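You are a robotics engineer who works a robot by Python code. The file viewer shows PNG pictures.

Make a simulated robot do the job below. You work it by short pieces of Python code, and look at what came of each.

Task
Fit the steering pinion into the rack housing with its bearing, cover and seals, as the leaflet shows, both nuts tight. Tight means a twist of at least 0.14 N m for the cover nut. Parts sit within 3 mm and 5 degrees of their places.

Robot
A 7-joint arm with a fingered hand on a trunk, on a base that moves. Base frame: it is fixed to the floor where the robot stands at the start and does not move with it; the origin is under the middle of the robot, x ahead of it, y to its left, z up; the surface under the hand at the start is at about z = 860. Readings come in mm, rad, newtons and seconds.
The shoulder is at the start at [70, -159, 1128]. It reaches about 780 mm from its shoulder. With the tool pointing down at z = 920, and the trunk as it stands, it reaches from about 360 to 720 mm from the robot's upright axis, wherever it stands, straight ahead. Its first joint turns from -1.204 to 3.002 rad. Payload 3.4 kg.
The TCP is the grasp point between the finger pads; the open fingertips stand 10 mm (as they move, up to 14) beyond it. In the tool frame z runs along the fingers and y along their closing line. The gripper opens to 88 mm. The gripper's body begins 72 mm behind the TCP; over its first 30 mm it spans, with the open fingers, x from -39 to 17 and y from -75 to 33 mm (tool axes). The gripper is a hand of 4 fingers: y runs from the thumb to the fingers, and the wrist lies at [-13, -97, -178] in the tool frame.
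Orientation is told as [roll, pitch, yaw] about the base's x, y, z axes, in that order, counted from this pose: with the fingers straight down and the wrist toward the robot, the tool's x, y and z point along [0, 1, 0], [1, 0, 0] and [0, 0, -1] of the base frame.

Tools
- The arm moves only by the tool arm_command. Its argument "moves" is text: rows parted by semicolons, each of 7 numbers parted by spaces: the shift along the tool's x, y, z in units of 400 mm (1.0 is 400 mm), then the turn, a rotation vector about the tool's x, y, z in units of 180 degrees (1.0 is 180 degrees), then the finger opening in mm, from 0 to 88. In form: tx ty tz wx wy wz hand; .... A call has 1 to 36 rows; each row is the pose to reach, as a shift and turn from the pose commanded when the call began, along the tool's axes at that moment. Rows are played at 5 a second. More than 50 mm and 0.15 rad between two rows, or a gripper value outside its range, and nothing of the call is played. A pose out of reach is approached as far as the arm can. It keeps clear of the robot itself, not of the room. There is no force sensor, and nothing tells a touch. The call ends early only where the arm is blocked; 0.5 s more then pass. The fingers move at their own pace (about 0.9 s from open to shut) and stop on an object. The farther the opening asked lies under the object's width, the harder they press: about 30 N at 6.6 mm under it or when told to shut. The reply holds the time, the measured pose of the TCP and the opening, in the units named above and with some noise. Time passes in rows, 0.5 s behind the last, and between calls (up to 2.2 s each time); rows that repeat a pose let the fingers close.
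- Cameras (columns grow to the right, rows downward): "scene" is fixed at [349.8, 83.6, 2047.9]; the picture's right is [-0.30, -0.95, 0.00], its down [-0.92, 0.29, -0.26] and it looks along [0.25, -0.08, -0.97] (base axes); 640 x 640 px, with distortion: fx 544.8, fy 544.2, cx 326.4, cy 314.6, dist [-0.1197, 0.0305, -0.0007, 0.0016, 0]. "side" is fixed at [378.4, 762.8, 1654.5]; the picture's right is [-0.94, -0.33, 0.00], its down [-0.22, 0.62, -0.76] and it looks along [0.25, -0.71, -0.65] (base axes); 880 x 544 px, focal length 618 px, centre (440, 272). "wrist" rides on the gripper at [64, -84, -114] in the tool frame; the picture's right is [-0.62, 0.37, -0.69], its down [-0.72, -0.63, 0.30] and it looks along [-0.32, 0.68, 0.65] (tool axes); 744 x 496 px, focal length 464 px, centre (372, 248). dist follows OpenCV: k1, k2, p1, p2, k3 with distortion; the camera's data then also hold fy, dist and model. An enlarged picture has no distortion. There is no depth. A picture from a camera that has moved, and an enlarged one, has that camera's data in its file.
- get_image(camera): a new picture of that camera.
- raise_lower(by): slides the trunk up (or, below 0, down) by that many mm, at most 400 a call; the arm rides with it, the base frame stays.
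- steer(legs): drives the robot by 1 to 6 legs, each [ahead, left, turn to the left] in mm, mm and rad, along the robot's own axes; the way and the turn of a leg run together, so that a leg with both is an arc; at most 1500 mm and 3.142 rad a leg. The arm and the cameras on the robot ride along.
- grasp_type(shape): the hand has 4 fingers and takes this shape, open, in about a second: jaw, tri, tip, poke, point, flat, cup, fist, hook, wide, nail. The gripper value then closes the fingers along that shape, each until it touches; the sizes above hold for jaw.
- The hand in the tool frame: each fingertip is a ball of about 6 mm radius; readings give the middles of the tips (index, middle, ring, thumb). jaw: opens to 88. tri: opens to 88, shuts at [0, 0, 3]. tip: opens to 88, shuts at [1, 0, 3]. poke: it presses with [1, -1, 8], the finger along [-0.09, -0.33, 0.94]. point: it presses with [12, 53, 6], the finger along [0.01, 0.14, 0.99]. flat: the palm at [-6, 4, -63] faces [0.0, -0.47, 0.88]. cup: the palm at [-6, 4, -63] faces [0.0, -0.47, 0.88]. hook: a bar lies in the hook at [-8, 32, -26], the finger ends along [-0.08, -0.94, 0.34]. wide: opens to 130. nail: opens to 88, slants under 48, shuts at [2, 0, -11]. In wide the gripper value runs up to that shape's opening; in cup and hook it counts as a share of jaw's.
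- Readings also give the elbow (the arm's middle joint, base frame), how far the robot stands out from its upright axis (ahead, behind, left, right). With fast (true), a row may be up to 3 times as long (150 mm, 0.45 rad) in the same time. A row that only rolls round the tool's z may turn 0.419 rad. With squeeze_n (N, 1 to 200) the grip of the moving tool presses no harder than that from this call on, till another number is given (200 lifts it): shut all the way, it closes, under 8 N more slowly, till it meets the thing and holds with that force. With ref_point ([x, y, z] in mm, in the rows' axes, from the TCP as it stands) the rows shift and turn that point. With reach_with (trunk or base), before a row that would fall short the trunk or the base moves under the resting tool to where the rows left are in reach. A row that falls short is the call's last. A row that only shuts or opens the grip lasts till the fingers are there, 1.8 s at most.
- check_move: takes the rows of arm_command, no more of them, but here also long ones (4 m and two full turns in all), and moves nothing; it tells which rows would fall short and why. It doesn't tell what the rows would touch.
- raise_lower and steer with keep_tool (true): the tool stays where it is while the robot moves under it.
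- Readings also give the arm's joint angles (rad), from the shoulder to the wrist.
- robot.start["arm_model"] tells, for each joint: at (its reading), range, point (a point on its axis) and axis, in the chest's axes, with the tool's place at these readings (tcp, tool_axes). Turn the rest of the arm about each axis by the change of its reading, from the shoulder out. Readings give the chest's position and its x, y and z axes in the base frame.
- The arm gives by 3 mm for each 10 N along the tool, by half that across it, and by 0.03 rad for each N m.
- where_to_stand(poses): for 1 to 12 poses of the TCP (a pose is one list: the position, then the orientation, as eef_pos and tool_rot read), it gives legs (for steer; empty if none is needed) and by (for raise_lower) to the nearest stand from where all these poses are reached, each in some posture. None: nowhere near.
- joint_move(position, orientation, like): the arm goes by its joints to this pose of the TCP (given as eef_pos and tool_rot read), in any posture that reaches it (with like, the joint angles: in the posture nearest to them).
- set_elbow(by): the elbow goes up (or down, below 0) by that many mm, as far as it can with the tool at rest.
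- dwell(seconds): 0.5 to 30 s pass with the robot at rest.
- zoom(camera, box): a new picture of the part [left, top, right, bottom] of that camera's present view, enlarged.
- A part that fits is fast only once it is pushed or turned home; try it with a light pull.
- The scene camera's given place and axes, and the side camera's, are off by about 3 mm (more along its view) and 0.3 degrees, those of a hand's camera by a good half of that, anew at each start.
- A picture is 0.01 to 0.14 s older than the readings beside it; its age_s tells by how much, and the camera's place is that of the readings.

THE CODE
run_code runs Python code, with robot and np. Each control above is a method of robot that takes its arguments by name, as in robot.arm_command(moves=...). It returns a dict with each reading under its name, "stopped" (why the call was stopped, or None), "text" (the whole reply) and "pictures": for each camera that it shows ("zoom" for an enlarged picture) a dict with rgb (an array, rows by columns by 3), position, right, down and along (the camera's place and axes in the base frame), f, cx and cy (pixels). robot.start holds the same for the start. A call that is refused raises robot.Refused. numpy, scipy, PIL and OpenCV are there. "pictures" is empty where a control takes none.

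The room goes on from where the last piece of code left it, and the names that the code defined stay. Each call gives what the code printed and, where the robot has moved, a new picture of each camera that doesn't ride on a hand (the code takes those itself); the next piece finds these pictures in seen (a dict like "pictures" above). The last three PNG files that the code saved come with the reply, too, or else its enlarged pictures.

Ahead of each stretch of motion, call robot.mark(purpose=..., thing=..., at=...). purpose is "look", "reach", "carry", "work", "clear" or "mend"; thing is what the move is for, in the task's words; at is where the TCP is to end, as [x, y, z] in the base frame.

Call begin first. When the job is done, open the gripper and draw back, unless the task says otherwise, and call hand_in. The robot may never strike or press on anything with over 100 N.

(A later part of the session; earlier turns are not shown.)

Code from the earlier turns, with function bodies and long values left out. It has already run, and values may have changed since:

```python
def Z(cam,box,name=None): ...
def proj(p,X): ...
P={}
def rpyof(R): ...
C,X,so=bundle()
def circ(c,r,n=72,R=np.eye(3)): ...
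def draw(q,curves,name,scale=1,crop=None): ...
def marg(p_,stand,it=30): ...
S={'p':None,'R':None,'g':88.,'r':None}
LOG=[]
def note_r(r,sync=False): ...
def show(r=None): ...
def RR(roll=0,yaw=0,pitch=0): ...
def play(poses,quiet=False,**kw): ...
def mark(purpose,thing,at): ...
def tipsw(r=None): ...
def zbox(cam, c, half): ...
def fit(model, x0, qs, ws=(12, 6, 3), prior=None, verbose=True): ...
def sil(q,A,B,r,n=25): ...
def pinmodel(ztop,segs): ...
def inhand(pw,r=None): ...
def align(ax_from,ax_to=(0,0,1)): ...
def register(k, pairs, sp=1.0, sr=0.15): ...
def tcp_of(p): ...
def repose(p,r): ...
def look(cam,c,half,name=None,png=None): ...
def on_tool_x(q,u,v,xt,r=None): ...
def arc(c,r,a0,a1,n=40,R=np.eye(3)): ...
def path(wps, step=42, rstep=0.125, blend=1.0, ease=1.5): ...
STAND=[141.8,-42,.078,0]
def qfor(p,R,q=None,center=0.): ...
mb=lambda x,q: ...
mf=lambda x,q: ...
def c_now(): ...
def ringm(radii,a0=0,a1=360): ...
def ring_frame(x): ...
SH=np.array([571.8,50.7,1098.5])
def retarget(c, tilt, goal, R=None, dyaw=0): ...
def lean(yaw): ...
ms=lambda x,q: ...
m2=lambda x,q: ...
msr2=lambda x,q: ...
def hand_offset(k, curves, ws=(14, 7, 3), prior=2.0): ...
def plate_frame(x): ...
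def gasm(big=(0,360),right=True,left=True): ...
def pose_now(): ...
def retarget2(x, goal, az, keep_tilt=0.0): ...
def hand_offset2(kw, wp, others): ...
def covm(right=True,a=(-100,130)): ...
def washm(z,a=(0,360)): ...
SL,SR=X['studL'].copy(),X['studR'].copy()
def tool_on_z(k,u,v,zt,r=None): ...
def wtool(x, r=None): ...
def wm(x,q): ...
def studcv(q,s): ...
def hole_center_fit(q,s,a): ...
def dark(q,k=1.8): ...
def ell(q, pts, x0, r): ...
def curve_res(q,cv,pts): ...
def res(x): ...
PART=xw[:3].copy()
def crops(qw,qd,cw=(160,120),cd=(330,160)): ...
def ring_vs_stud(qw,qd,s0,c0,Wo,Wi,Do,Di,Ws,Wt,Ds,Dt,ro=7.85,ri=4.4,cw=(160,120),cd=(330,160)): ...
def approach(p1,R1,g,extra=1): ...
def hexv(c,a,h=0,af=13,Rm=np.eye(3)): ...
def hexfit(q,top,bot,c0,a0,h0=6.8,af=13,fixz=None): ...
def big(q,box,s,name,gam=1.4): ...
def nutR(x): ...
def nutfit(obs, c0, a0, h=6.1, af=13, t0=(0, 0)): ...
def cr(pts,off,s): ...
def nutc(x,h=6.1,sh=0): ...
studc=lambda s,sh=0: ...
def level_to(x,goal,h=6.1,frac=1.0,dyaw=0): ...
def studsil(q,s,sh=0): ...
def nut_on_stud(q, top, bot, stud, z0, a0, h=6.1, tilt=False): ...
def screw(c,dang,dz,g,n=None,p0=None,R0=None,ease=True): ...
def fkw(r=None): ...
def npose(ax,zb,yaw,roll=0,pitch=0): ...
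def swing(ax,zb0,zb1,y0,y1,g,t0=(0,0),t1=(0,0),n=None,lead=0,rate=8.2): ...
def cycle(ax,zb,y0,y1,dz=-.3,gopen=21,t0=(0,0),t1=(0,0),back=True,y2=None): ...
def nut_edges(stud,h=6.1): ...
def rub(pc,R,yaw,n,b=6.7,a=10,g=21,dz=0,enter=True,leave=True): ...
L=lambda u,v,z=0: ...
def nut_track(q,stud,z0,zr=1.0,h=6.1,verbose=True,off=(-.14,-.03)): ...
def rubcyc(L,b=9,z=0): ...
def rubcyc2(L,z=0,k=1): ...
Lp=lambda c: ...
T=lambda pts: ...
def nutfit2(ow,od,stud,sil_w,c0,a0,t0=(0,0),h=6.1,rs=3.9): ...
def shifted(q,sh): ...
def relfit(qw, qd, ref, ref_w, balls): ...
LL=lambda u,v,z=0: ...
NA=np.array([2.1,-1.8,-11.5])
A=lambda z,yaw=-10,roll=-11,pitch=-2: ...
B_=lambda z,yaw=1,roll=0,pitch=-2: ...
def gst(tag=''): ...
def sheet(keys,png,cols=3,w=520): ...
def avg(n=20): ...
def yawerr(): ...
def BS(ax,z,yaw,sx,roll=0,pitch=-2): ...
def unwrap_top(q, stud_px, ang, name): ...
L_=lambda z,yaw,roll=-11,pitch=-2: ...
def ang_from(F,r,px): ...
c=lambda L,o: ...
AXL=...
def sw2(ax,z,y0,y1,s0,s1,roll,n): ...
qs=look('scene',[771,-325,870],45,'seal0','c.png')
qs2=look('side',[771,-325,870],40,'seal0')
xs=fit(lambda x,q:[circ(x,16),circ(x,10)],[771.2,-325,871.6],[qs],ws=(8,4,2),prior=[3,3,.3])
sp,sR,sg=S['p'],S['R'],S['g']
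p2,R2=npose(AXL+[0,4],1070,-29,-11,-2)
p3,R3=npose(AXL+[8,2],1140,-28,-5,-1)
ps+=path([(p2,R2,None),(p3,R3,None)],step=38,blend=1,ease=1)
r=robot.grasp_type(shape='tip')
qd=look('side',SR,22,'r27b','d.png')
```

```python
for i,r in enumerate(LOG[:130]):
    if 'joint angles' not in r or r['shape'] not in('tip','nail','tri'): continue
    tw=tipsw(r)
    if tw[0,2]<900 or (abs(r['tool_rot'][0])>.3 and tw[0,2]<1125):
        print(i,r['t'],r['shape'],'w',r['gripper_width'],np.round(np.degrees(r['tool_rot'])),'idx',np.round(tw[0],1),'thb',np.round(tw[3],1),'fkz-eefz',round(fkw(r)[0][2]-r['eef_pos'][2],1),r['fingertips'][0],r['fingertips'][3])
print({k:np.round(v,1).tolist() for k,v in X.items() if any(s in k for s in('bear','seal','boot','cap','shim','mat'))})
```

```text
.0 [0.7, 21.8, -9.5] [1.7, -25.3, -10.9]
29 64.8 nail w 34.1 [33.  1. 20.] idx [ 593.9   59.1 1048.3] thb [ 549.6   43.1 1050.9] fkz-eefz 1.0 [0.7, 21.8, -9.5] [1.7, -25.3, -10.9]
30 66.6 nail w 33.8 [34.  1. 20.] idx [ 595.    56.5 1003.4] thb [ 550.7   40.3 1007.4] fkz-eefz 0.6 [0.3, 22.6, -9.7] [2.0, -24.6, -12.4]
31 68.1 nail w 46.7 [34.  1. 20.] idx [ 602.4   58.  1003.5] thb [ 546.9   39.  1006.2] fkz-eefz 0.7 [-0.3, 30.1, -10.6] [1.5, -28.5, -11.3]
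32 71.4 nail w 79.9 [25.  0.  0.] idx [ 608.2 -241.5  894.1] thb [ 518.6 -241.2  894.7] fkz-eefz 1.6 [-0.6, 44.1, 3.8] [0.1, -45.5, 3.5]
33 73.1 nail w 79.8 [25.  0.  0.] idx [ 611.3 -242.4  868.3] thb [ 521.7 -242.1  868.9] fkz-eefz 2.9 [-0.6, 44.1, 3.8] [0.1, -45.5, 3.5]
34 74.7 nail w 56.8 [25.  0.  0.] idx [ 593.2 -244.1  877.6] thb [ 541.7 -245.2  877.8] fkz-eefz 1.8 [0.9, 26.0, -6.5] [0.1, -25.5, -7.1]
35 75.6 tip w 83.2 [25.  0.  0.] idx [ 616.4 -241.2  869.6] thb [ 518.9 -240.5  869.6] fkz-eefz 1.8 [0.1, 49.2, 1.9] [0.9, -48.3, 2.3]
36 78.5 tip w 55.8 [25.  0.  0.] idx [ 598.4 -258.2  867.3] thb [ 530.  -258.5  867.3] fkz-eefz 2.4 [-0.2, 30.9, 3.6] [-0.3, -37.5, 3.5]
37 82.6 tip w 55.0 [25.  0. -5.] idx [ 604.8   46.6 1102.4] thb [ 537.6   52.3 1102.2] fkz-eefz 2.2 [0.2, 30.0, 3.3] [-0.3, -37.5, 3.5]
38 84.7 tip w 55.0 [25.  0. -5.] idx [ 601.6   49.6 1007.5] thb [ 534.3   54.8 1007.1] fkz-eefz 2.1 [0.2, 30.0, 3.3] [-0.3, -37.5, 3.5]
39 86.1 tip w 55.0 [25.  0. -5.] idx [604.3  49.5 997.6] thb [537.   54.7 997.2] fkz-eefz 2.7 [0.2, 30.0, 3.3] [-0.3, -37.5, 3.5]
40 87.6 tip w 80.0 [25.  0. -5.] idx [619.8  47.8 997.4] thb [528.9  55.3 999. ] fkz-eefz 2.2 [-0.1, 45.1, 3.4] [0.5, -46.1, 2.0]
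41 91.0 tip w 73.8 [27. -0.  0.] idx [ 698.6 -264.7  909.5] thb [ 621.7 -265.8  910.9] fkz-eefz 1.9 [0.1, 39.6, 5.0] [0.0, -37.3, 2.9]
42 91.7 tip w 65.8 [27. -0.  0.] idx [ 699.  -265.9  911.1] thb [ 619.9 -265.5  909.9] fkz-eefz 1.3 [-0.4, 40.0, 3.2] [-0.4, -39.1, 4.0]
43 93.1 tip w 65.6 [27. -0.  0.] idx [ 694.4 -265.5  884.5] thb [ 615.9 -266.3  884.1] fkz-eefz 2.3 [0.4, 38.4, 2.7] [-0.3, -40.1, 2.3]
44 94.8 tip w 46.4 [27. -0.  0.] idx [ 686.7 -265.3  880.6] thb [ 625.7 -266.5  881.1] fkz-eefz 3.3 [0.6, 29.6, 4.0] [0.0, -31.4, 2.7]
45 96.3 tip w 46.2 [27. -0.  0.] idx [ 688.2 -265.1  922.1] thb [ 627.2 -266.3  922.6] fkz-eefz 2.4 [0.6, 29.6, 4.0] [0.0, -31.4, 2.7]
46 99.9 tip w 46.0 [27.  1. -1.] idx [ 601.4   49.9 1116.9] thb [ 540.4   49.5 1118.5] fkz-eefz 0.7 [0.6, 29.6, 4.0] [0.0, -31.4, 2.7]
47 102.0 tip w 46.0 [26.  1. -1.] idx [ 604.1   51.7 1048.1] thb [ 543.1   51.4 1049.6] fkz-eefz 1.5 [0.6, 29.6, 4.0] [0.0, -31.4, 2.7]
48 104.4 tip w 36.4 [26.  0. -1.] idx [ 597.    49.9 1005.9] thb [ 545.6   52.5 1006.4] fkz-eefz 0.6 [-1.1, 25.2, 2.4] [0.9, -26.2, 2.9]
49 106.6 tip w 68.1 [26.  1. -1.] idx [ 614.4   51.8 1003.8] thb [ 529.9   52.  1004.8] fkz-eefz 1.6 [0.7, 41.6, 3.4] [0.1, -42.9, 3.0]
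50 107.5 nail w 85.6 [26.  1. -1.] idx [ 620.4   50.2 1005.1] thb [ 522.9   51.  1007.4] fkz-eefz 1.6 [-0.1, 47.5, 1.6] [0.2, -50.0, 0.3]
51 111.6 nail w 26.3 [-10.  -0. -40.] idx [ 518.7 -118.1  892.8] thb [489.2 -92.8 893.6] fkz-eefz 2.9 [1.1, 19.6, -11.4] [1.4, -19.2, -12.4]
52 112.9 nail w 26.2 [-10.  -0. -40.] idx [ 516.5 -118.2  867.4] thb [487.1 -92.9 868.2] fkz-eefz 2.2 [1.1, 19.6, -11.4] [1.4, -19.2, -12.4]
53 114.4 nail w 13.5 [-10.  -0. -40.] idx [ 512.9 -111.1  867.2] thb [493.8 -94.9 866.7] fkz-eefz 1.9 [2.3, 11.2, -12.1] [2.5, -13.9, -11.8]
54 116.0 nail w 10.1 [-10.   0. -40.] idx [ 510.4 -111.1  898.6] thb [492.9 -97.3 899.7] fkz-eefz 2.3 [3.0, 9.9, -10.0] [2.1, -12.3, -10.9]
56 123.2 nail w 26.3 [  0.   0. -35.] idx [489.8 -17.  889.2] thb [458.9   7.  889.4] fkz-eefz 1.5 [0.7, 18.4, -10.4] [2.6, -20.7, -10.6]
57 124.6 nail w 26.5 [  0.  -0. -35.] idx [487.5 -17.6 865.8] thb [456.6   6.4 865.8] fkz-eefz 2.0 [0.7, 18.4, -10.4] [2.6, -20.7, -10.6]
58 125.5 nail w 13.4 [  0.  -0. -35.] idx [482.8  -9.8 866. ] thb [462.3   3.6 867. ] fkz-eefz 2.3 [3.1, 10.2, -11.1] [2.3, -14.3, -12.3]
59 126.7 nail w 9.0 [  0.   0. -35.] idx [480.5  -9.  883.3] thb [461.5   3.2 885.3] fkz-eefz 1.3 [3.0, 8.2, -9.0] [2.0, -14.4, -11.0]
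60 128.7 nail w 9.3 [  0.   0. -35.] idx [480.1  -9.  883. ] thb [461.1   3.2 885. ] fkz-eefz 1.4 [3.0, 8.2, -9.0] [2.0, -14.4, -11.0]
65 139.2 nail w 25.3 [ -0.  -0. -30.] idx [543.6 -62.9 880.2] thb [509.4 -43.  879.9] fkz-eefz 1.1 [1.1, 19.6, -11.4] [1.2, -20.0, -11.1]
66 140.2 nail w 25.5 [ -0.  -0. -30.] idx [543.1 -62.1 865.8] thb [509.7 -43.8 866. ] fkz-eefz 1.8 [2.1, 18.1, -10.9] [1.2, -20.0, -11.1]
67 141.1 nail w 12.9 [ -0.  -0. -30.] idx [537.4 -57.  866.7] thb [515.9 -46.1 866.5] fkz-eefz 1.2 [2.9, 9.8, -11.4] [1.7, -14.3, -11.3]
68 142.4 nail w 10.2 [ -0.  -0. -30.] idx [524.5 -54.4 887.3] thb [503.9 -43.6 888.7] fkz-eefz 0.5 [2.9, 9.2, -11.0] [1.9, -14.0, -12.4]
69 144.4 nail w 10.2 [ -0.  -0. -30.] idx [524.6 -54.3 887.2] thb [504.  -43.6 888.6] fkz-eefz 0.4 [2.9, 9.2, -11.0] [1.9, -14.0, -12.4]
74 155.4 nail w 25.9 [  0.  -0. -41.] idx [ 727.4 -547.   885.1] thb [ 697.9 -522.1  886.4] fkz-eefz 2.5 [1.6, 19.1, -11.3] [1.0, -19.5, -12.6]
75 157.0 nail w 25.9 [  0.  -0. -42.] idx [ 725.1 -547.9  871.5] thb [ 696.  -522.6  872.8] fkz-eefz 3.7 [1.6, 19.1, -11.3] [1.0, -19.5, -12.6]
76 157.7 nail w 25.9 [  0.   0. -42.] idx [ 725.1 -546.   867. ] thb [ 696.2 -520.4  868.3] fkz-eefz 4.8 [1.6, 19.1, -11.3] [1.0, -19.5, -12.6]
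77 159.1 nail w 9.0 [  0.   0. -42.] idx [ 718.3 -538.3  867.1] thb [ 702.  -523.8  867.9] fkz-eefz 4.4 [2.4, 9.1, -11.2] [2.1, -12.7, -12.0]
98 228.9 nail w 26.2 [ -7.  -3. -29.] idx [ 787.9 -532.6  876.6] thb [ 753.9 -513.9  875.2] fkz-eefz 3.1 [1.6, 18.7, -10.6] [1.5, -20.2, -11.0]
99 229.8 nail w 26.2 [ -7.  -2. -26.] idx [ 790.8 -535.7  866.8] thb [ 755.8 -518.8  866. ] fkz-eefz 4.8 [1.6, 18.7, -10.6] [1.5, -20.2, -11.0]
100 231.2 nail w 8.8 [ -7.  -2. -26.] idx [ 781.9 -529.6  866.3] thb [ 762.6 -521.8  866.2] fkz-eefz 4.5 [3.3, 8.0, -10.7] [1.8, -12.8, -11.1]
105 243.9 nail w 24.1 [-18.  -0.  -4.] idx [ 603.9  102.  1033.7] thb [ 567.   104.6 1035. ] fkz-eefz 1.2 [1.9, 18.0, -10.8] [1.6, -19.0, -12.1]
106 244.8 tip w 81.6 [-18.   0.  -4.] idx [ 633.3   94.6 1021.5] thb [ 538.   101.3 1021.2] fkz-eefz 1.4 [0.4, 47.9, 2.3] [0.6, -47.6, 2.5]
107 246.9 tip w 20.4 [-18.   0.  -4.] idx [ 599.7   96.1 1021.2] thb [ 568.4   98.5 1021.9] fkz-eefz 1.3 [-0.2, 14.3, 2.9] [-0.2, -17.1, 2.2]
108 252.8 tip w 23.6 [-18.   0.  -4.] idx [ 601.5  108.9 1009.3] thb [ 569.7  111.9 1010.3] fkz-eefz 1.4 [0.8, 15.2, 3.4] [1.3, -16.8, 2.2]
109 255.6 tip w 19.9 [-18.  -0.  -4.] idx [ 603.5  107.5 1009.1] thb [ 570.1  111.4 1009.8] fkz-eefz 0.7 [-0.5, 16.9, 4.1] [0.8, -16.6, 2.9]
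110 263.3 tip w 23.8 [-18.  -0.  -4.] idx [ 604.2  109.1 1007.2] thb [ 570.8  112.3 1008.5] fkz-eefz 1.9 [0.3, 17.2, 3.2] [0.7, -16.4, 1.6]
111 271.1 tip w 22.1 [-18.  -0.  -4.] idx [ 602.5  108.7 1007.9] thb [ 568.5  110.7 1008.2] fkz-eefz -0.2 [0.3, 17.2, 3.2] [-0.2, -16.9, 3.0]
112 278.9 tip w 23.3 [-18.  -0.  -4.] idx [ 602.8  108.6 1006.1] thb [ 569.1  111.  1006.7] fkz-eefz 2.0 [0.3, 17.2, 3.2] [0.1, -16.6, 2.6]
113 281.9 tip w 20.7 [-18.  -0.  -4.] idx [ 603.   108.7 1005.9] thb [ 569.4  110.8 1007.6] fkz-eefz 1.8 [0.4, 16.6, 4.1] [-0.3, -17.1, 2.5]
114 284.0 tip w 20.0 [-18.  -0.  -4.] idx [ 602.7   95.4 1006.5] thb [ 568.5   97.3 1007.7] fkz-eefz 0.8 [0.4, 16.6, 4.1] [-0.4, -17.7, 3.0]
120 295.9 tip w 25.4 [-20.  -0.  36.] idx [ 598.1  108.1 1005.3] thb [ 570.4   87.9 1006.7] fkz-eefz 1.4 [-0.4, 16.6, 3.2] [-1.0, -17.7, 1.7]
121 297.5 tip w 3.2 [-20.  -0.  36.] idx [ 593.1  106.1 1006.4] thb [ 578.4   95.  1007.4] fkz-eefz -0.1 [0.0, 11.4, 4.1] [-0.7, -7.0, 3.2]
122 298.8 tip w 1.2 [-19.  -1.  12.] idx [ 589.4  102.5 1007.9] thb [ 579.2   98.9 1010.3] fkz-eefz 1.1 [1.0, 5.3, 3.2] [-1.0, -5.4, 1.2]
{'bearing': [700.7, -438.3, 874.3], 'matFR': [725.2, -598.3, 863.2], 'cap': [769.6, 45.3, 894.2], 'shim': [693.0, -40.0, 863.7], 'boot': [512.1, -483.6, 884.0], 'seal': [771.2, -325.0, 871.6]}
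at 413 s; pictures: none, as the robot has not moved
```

```python
for i,r in enumerate(LOG[:30]):
    if 'joint angles' not in r: continue
    tw=tipsw(r)
    print(i,r['t'],r.get('shape'),'w',r['gripper_width'],np.round(np.degrees(r['tool_rot'])),'i',np.round(tw[0],1),'t',np.round(tw[3],1),'dz',round(fkw(r)[0][2]-r['eef_pos'][2],1),r['fingertips'][0])
print([k for k in P if k[0] in 'bs' and 'wrist' in k or k[0]=='b'])
```

```text
0 1.8 jaw w 87.7 [0. 0. 4.] i [ 637.2   67.6 1179.3] t [ 539.2   55.7 1180.2] dz 1.6 [5.0, 49.1, 1.7]
1 5.4 jaw w 47.9 [  0.   0. -15.] i [ 797.4 -249.4 1042. ] t [ 736.9 -237.9 1043.5] dz 2.5 [4.4, 30.5, 3.8]
2 7.8 jaw w 15.0 [  0.   0. -15.] i [ 774.6 -244.7 1022.8] t [ 766.4 -243.2 1024.9] dz 1.4 [3.7, 5.2, 1.0]
3 8.7 tri w 80.9 [  0.   0. -15.] i [ 811.4 -251.5 1019.8] t [ 725.4 -235.6 1021.2] dz 1.6 [6.7, 42.7, 4.1]
4 14.4 tri w 9.5 [  0.   0. -15.] i [ 778.1 -242.  1020.4] t [ 756.9 -243.8 1022. ] dz 1.1 [8.1, 9.0, 3.5]
5 16.4 tri w 7.9 [  0.   0. -15.] i [ 778.9 -243.9 1115.5] t [ 757.8 -244.3 1116.5] dz 2.1 [6.7, 9.3, 2.8]
6 19.9 tri w 7.8 [-0. -0. 25.] i [ 575.7   62.8 1164.4] t [ 560.7   49.6 1166.1] dz 2.2 [6.5, 8.2, 3.6]
7 21.9 tri w 7.7 [-1. -0. 25.] i [ 575.2   61.9 1091.3] t [ 560.8   49.  1093.4] dz 0.2 [6.5, 8.2, 3.6]
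8 23.5 tri w 7.7 [-1. -1. 25.] i [ 574.9   62.5 1068.2] t [ 560.4   49.6 1070.1] dz 0.3 [6.5, 8.2, 3.6]
9 24.2 tri w 13.0 [-1. -1. 25.] i [ 575.9   63.5 1065.8] t [ 556.4   45.4 1064.9] dz 1.8 [7.7, 10.3, 2.7]
10 29.0 tri w 79.8 [ 30.   0. -35.] i [ 742.7 -456.6  930.6] t [ 662.9 -408.7  927.6] dz 1.5 [7.1, 46.1, 2.3]
11 29.9 tip w 84.5 [ 30.   0. -35.] i [ 742.  -463.2  926.9] t [ 660.5 -406.5  928.4] dz 1.6 [0.2, 49.4, 2.4]
12 31.5 tip w 53.2 [ 35.  -0. -35.] i [ 728.6 -460.6  869.7] t [ 675.1 -423.5  869.9] dz 2.8 [0.3, 32.2, 3.1]
13 33.4 tip w 53.2 [ 33.  -0. -50.] i [ 673.4 -507.7  893.2] t [ 631.4 -458.   893.4] dz 2.9 [0.3, 32.2, 3.1]
14 34.5 tip w 53.2 [ 33.  -0. -50.] i [ 674.6 -507.1  870.3] t [ 632.6 -457.4  870.5] dz 3.0 [0.3, 32.2, 3.1]
15 36.2 tip w 35.3 [ 33.  -0. -50.] i [ 668.1 -500.4  870.2] t [ 635.9 -463.2  870.4] dz 3.2 [-0.1, 23.0, 2.7]
16 40.7 tip w 35.3 [33. -0. 20.] i [ 596.2   60.3 1114.5] t [ 550.4   44.8 1115.3] dz 2.3 [-0.1, 23.0, 2.7]
17 42.3 tip w 35.3 [33. -1. 20.] i [ 594.2   59.  1054.1] t [ 548.5   43.3 1054.3] dz 2.8 [-0.1, 23.0, 2.7]
18 44.8 tip w 35.3 [34. -1. 20.] i [593.5  58.7 999.3] t [547.8  43.1 999.1] dz 0.8 [-0.1, 23.0, 2.7]
19 46.5 tip w 49.0 [34. -1. 20.] i [ 599.6   60.8 1007. ] t [ 542.9   39.1 1008.6] dz 1.8 [-0.6, 30.0, 4.5]
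20 48.6 tip w 22.6 [34. -1. 20.] i [ 585.1   53.9 1004.2] t [ 559.3   45.8 1004.8] dz 0.3 [0.5, 13.8, 2.1]
21 49.5 tip w 33.2 [34. -1. 20.] i [ 592.5   58.6 1005. ] t [ 553.2   44.7 1005.6] dz 2.0 [1.0, 20.8, 2.4]
22 53.1 tip w 45.6 [28.  0. 20.] i [721.7 -29.1 916.6] t [666.1 -49.7 917.7] dz 0.6 [-0.5, 29.4, 3.6]
23 54.0 nail w 81.0 [28.  0. 20.] i [739.1 -22.9 918.2] t [647.1 -56.3 919.4] dz 0.5 [0.1, 47.9, 2.2]
24 55.5 nail w 48.3 [28.  0. 20.] i [722.1 -34.9 911.1] t [666.2 -55.6 910.6] dz 1.4 [0.6, 28.7, -11.3]
25 57.2 nail w 48.3 [28.  0. 20.] i [723.1 -29.9 868.2] t [666.5 -50.1 868.8] dz 1.7 [-0.1, 30.4, -10.6]
26 58.7 nail w 34.3 [28.  0. 20.] i [714.6 -32.1 866.8] t [669.4 -48.1 868.2] dz 2.4 [0.8, 22.7, -9.9]
27 60.4 nail w 34.1 [28. -0. 20.] i [713.7 -32.7 901.5] t [668.4 -48.7 902.8] dz 3.0 [0.8, 22.7, -9.9]
28 63.1 nail w 34.1 [28. -0. 20.] i [ 593.5   58.5 1109.9] t [ 549.1   42.7 1111.6] dz 1.0 [0.7, 21.8, -9.5]
29 64.8 nail w 34.1 [33.  1. 20.] i [ 593.9   59.1 1048.3] t [ 549.6   43.1 1050.9] dz 1.0 [0.7, 21.8, -9.5]
['b_scene', 'b_side', 'b1_wrist']
at 413 s; pictures: none, as the robot has not moved
```

```python
PT=np.array([.3,-.7,3.1]);SEAL=np.array([771.15,-325.0,871.55])
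def tp(c,roll,yaw,pitch=0):
    R=RR(roll,yaw,pitch);return np.array(c,float)-R@PT,R
pg,Rg=tp([*SEAL[:2],869.2],33,-45)
print('margin',marg(np.r_[pg,rpyof(Rg)],STAND))
mark('reach','oil seal',pg)
ps=path([(np.array([640,-40,1135.]),RR(5,-33),46),(pg+[-12,8,95],Rg,None),(pg+[0,0,24],Rg,None,30)],step=44,blend=2.0,ease=1.5)
print(len(ps));play(ps,squeeze_n=30)
qw=look('wrist',SEAL,70,'s1','w.png')
off=hand_offset('s1_wrist',[circ(SEAL,16),circ(SEAL,10)]);draw(qw,[circ(SEAL-off,16),circ(SEAL-off,10),tipsw()[0],tipsw()[3]],'w.png')
qd=look('side',SEAL+[0,0,15],45,'s1','d.png');draw(qd,[tipsw()[0],tipsw()[3],tipsw()[0]+off,tipsw()[3]+off],'d.png');print(np.round(tipsw(),1))
```

```text
margin 0.9220866004202483
16
t 416.2 pos [ 771.4 -326.9  894.4] rpy deg [ 33.17   0.17 -44.92] w 45.8 stopped None | err [ 1.13 -0.03 -1.24] [ 0.24 -0.    0.08]
   tips [[0.4, 29.0, 2.7], [-7.5, -4.0, -39.6], [-21.0, -6.2, -46.7], [-0.4, -30.4, 3.0]] q [1.948, 1.136, 0.777, 1.618, 0.82, 0.578, -1.059]
fit [-2.06  1.93  2.72] median px 1.13 inl [(107, 146)]
[[ 793.2 -346.1  892.3]
 [ 748.9 -343.9  923.5]
 [ 736.6 -353.1  922. ]
 [ 750.8 -304.5  891.8]]
at 416 s; pictures: scene, side, w.png, d.png
```

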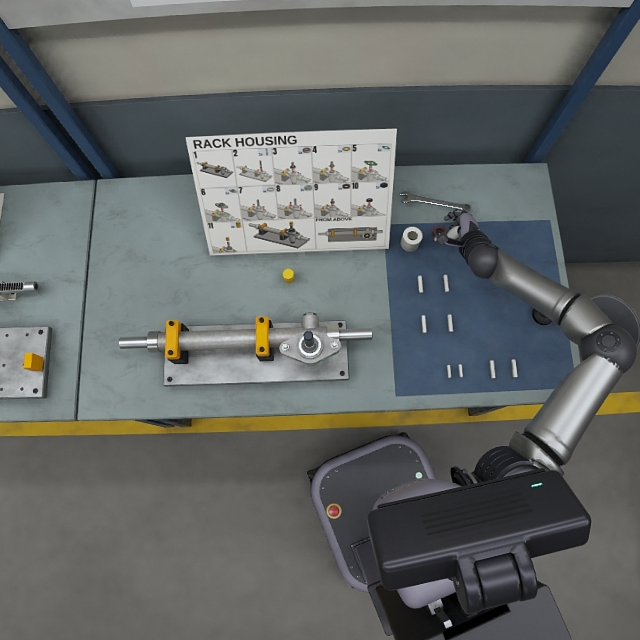

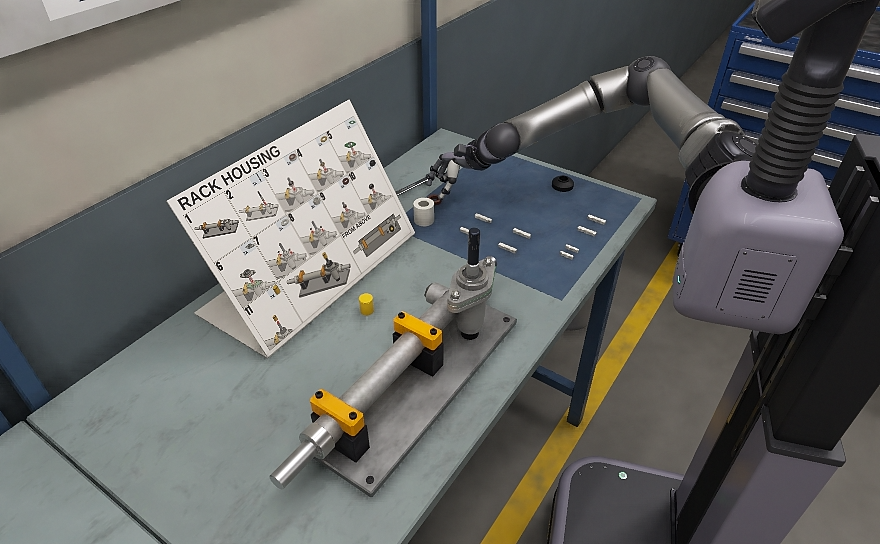

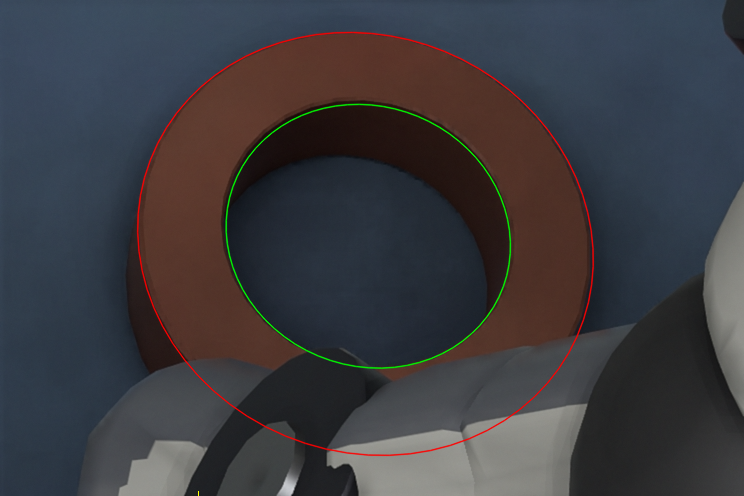

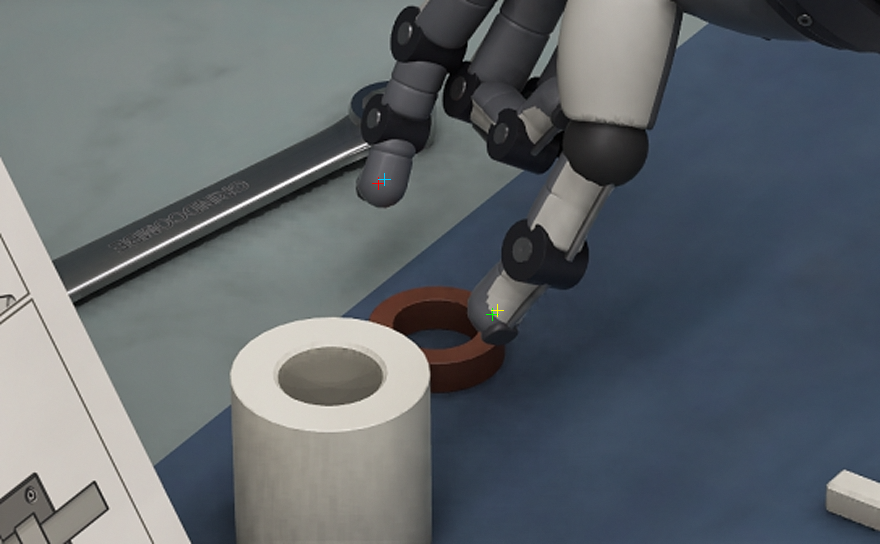

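```python
u,v=proj(qw,SEAL-off)
qs=look('scene',SEAL+[0,0,15],30,'s1');tw=tipsw();print(proj(qs,tw[0]),proj(qs,tw[3]),proj(qd,tw[0]),proj(qd,tw[3]))
draw(qs,[tw[0],tw[3],circ(SEAL,16)],'a.png')
off2=hand_offset2('s1_wrist',[(SEAL,u,v)],[('s1_side',0,383,182),('s1_side',3,494,309)])
print('pinch true',(tw[0]+tw[3])/2+off2,'cmd',S['p']+S['R']@PT,'fk',fkw()[0]+fkw()[1]@PT)
```

```text
[379.46 190.85] [270.21 412.68] [378.99 183.37] [492.01 314.36]
offset [-1.71  1.66  1.99] [ 0.03  0.3   0.17 -0.44  1.37  1.67]
pinch true [ 770.29 -323.63  894.  ] cmd [ 771.15 -325.    893.2 ] fk [ 771.36 -324.64  891.84]
at 416 s; pictures: a.png
```

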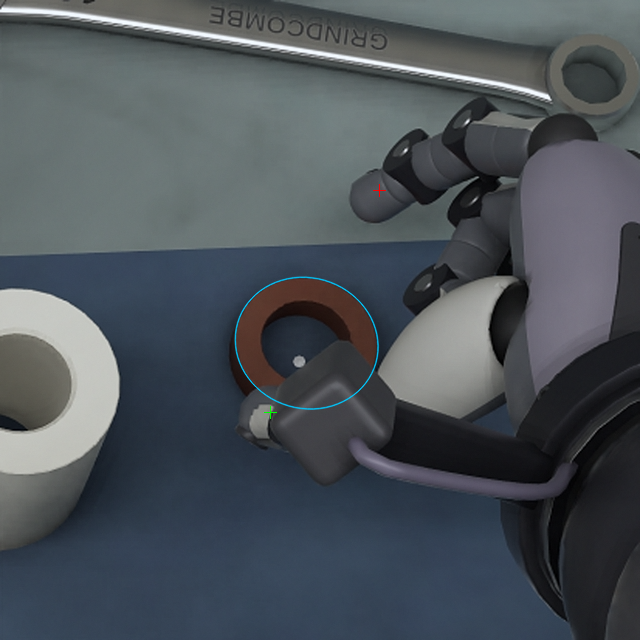

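```python
pg,Rg=tp([771.9,-326.3,868.4],33,-45)
play([(pg+[0,0,14],Rg,46),(pg+[0,0,4],Rg,46),(pg,Rg,46),(pg,Rg,0)],squeeze_n=6)
print(fkw()[0]-S['p'],np.round(tipsw()[[0,3]],1))
qw=look('wrist',SEAL,70,'s2','w.png');qd=look('side',SEAL,30,'s2','d.png');qs=look('scene',SEAL,30,'s2','a.png')
```

```text
t 418.5 pos [ 772.9 -327.4  870.3] rpy deg [ 33.     0.4  -44.81] w 27.4 stopped None | err [ 1.88  0.77 -0.54] [0.28 0.28 0.19]
   tips [[-0.2, 18.8, 3.5], [-6.6, -2.6, -43.6], [-20.5, -5.6, -49.1], [0.9, -20.8, 2.4]] q [1.873, 1.112, 0.782, 1.576, 0.745, 0.534, -0.977]
[ 0.55 -1.36 -1.04] [[ 787.4 -339.4  867.1]
 [ 759.6 -311.3  868.9]]
at 419 s; pictures: scene, side, w.png, d.png, a.png
```

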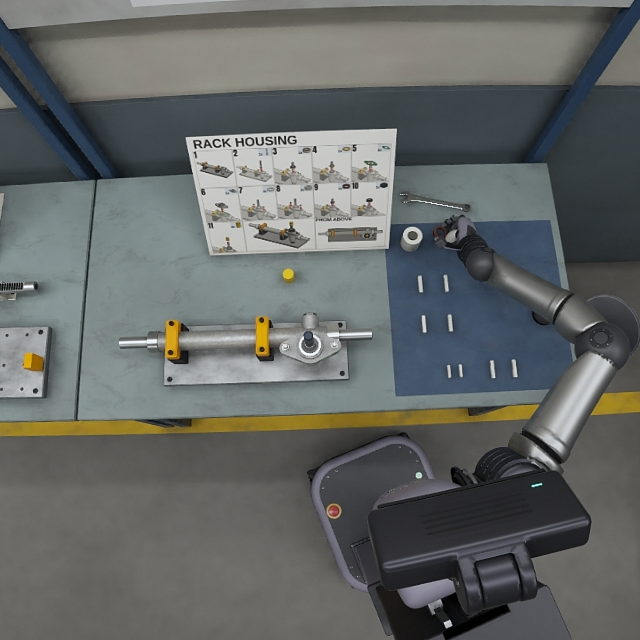

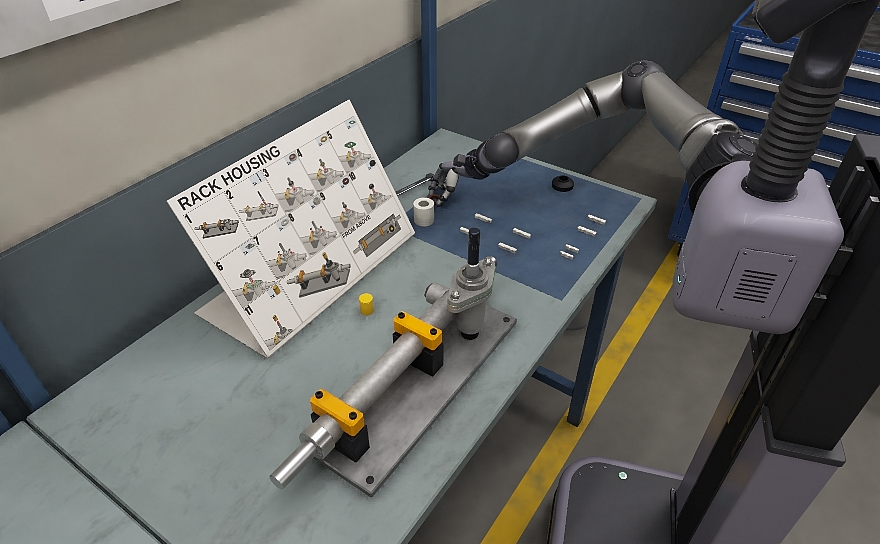

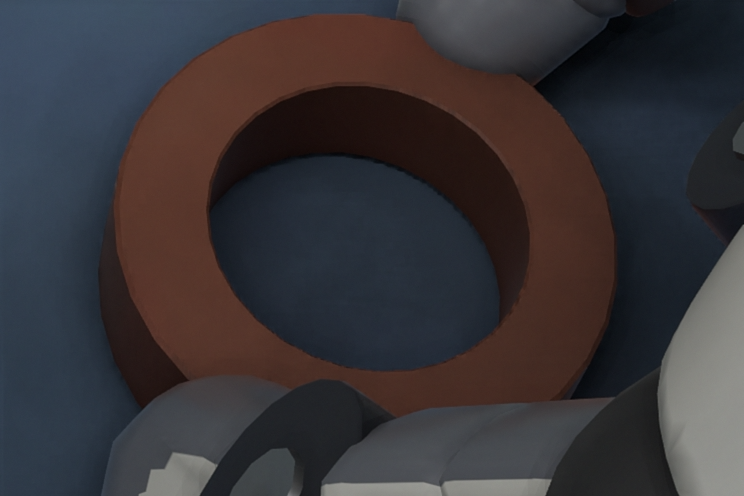

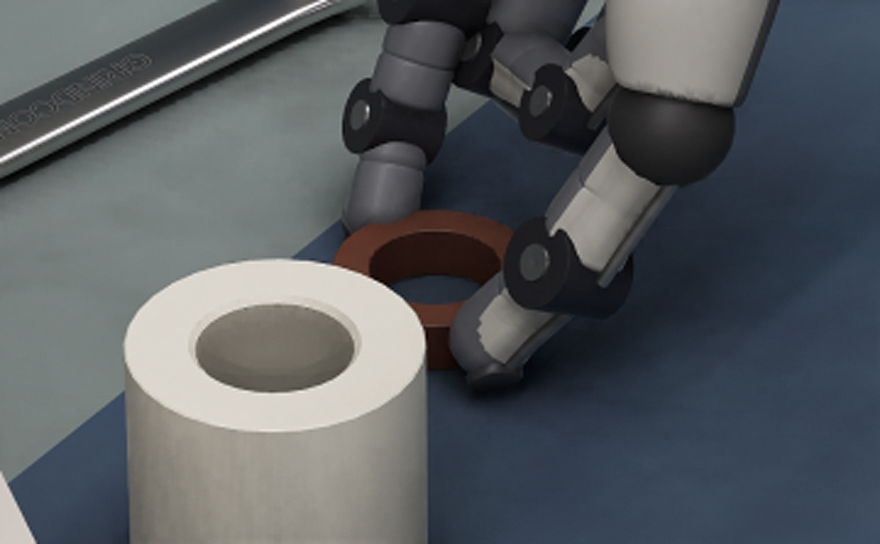

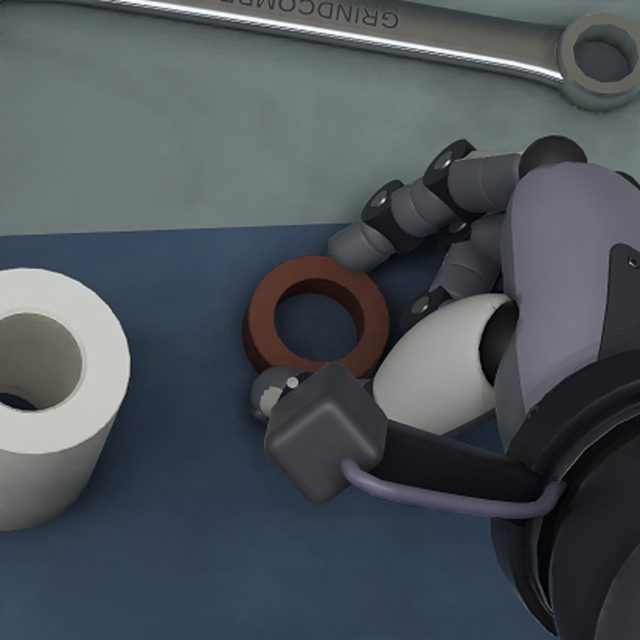

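```python
mark('carry','oil seal',tp([572.2,50.6,1021.8],33,20)[0])
p0=S['p'].copy()
play([(p0+[0,0,5],Rg,0),(p0+[0,0,15],Rg,0),(p0+[-1,1,30],Rg,0),(p0+[-3,2,45],Rg,0)])
c0=SEAL+S['p']-p0
qw=look('wrist',c0,70,'s3');qd=look('side',c0,30,'s3');qs=look('scene',c0,30,'s3')
x=fit(ringm([16,10]),np.r_[c0,0,0],[qd,qs],ws=(12,6,3),prior=[3,3,3,10,10])
draw(qd,ringm([16,10])(x,qd),'d.png');draw(qs,ringm([16,10])(x,qs),'a.png');draw(qw,ringm([16,10])(x,qw),'w.png')
PART=inhand(x[:3]);print(PART,x[:3]-c0)
```

```text
t 419.9 pos [ 768.3 -326.3  914.2] rpy deg [ 33.     0.29 -44.81] w 28.3 stopped None | err [ 0.28 -0.13 -1.64] [0.2  0.2  0.19]
   tips [[-0.2, 18.8, 3.5], [-6.8, -2.8, -44.9], [-20.8, -5.2, -51.2], [0.0, -20.8, 2.2]] q [2.026, 1.154, 0.75, 1.649, 0.881, 0.609, -1.115]
fit [ 767.62 -323.31  914.92    1.18   -0.21] median px 0.5 inl [(97, 120), (106, 120)]
[ 1.77 -2.59  0.3 ] [-0.53 -0.31 -1.63]
at 420 s; pictures: scene, side, d.png, a.png, w.png
```

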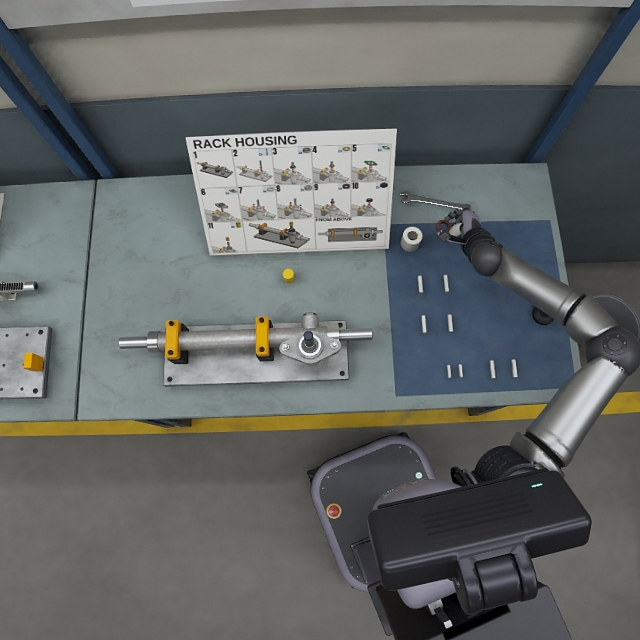

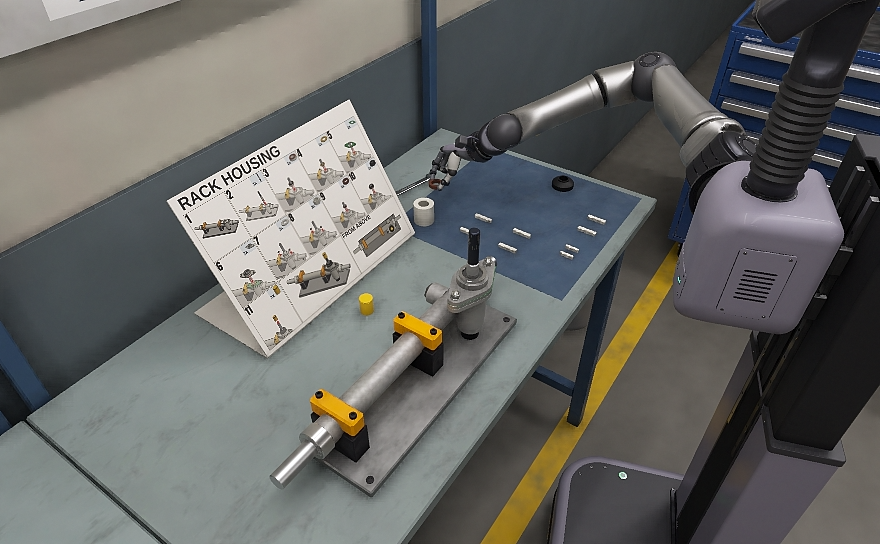

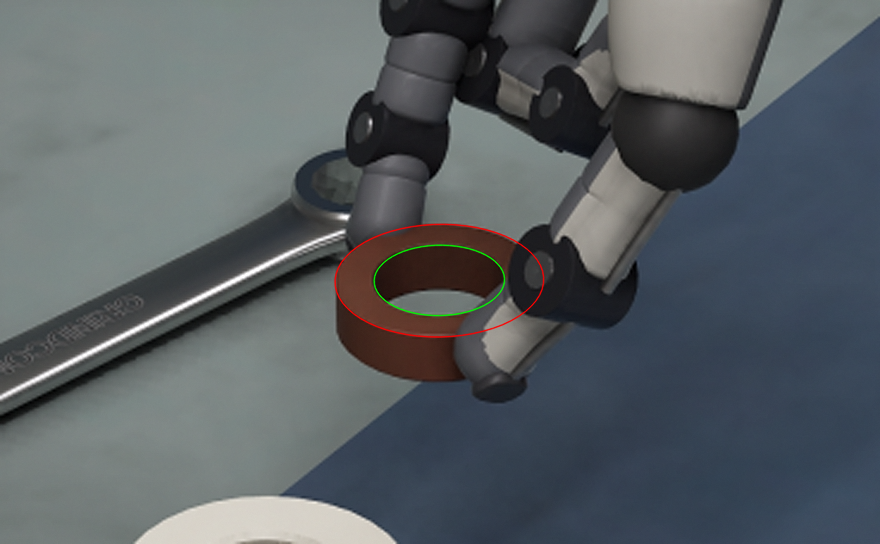

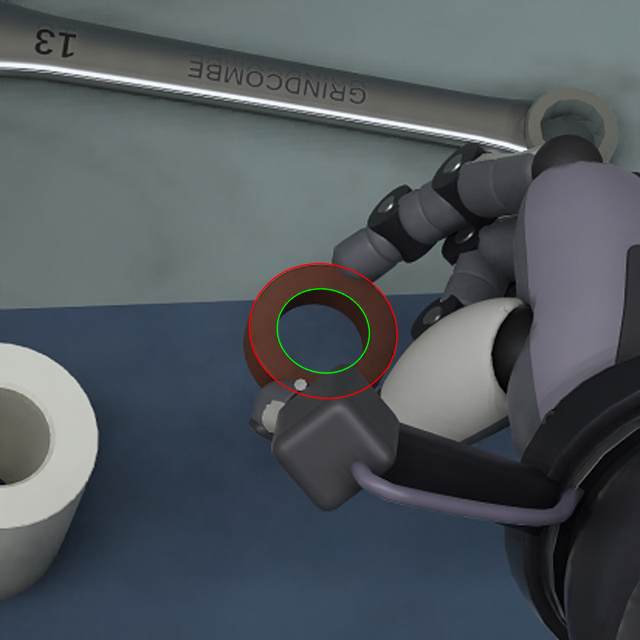

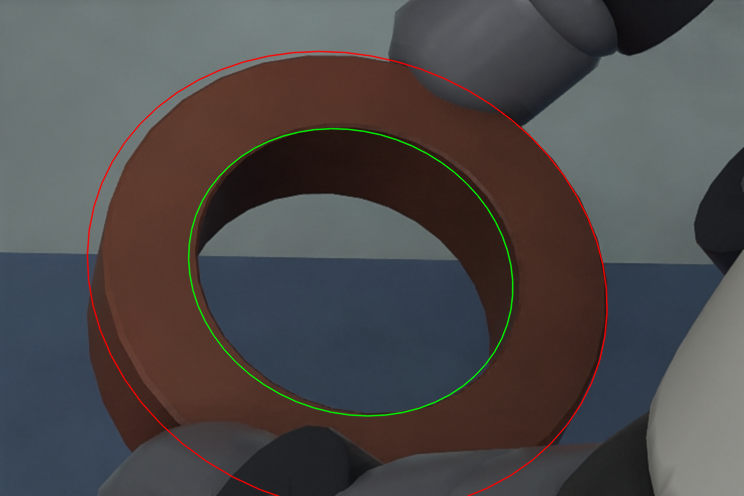

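```python
PART=np.array([1.2,-1.3,.8]);Rh=RR(33,20)
ph=np.array([SH[0],SH[1],1115.5])-Rh@PART+[.5,1,.4]
ps=path([(np.array([715,-250,1040.]),RR(33,-25),None),(ph+[18,-50,22],RR(33,14),None),(ph+[0,0,10],Rh,None,30),(ph,Rh,None,12)],step=42,blend=2,ease=1.5)
print(len(ps),[np.round(p).tolist() for p,R,g in ps[-6:]]);play(ps)
def ringfit(c0,name,radii=(16,10),half=30,ws=(12,6,3),wrist=True):
    qd=look('side',c0,half,name);qs=look('scene',c0,half,name)
    m=ringm(list(radii));x=fit(m,np.r_[c0,0,0],[qd,qs],ws=ws,prior=[3,3,3,10,10])
    draw(qd,m(x,qd),'d.png');draw(qs,m(x,qs),'a.png')
    if wrist: qw=look('wrist',c0,70,name);draw(qw,m(x,qw),'w.png')
    return x
x=ringfit(c_now(),'s4');print(inhand(x[:3]),x[:3]-SH)
```

```text
16 [[612.0, -40.0, 1122.0], [597.0, -8.0, 1132.0], [585.0, 22.0, 1133.0], [577.0, 43.0, 1125.0], [574.0, 51.0, 1119.0], [574.0, 51.0, 1116.0]]
t 423.4 pos [ 573.4   49.4 1115.1] rpy deg [33.   -0.23 19.94] w 28.4 stopped None | err [-0.61 -1.39 -0.82] [ 0.08 -0.21 -0.06]
   tips [[-0.2, 18.8, 3.5], [-6.9, -2.1, -45.9], [-21.6, -4.9, -51.9], [0.0, -20.8, 2.2]] q [2.379, 0.747, 1.122, 2.073, 1.812, 0.642, -1.878]
fit [ 573.17   50.59 1114.49    0.49    0.23] median px 0.6 inl [(110, 120), (113, 120)]
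[0.67 0.18 1.16] [ 1.37 -0.11 15.99]
at 423 s; pictures: scene, side, d.png, a.png, w.png
```

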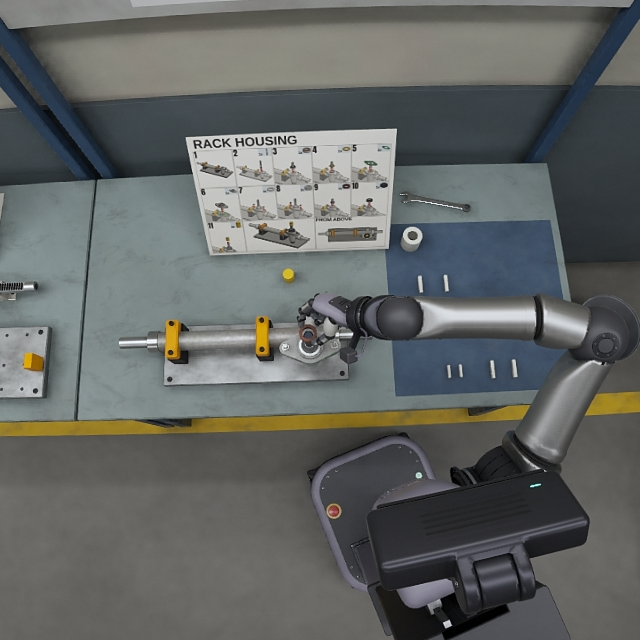

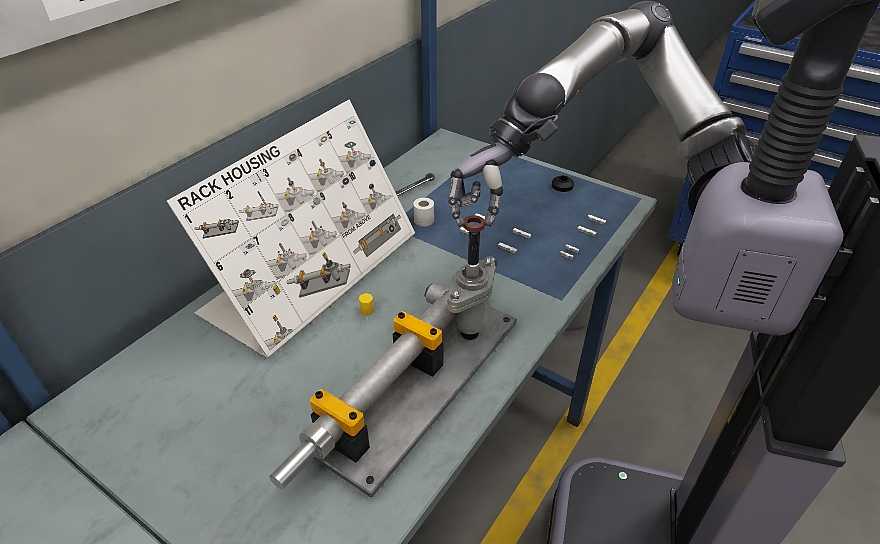

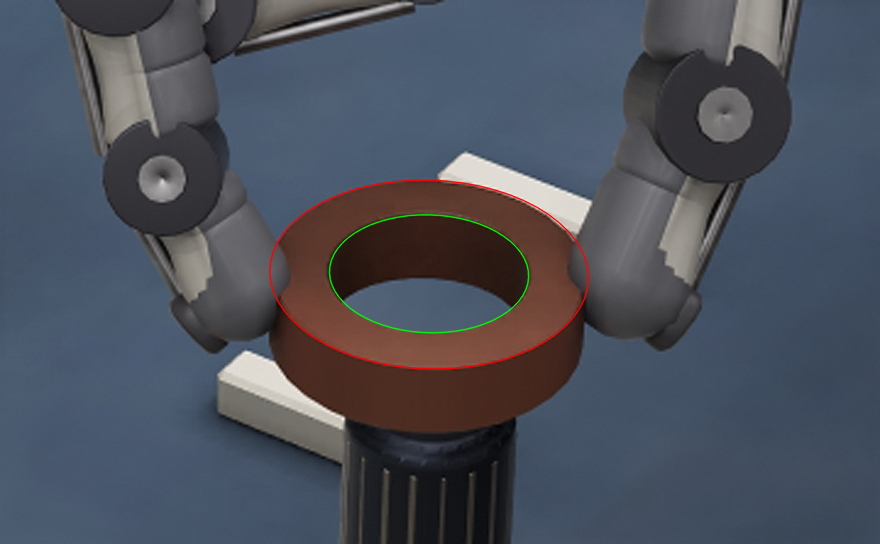

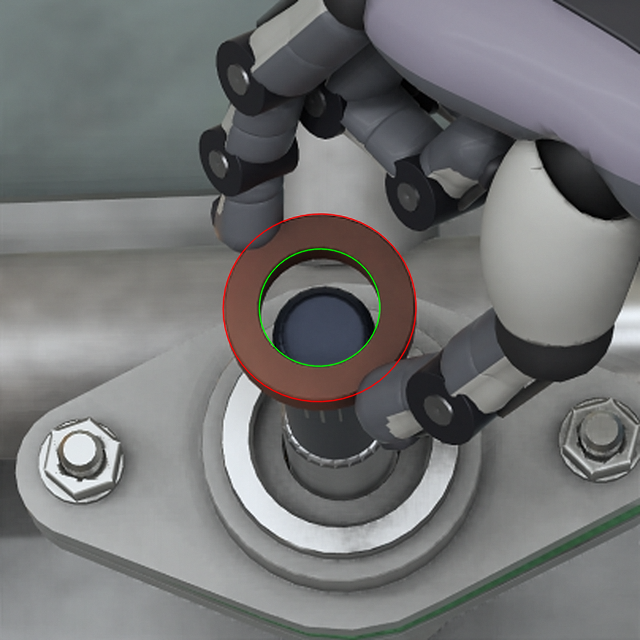

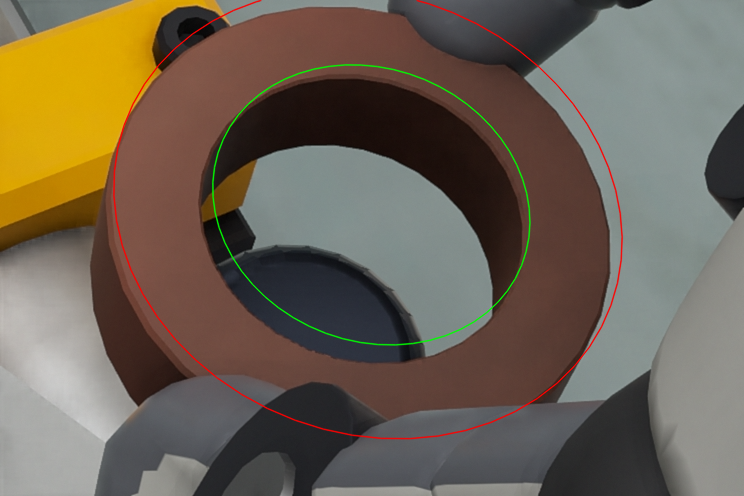

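```python
c=x[:3];p0=S['p'].copy()
def axis(z): return np.array([571.8+(1098.5-z)*.005,50.7-(1098.5-z)*.002,z])
ps=[(p0+axis(z)-c,S['R'],0) for z in (1111,1105,1096,1082,1067,1057,1053)]
play(ps);x=ringfit(axis(1053),'s5');print(inhand(x[:3]),x[:3]-axis(x[2]))
```

```text
t 425.4 pos [ 572.9   51.  1054.3] rpy deg [33.   -0.34 19.94] w 28.4 stopped None | err [ 0.02  0.19 -0.13] [ 0.12 -0.32 -0.06]
   tips [[-0.2, 18.8, 3.5], [-6.9, -2.1, -45.9], [-21.6, -4.9, -51.9], [0.0, -20.8, 2.2]] q [2.321, 0.728, 0.998, 2.159, 1.534, 0.506, -1.679]
fit [ 571.6    50.88 1053.01    0.53   -0.83] median px 0.56 inl [(82, 120), (90, 120)]
[-0.42 -1.27  1.25] [-0.42  0.27  0.  ]
at 425 s; pictures: scene, side, d.png, a.png, w.png
```

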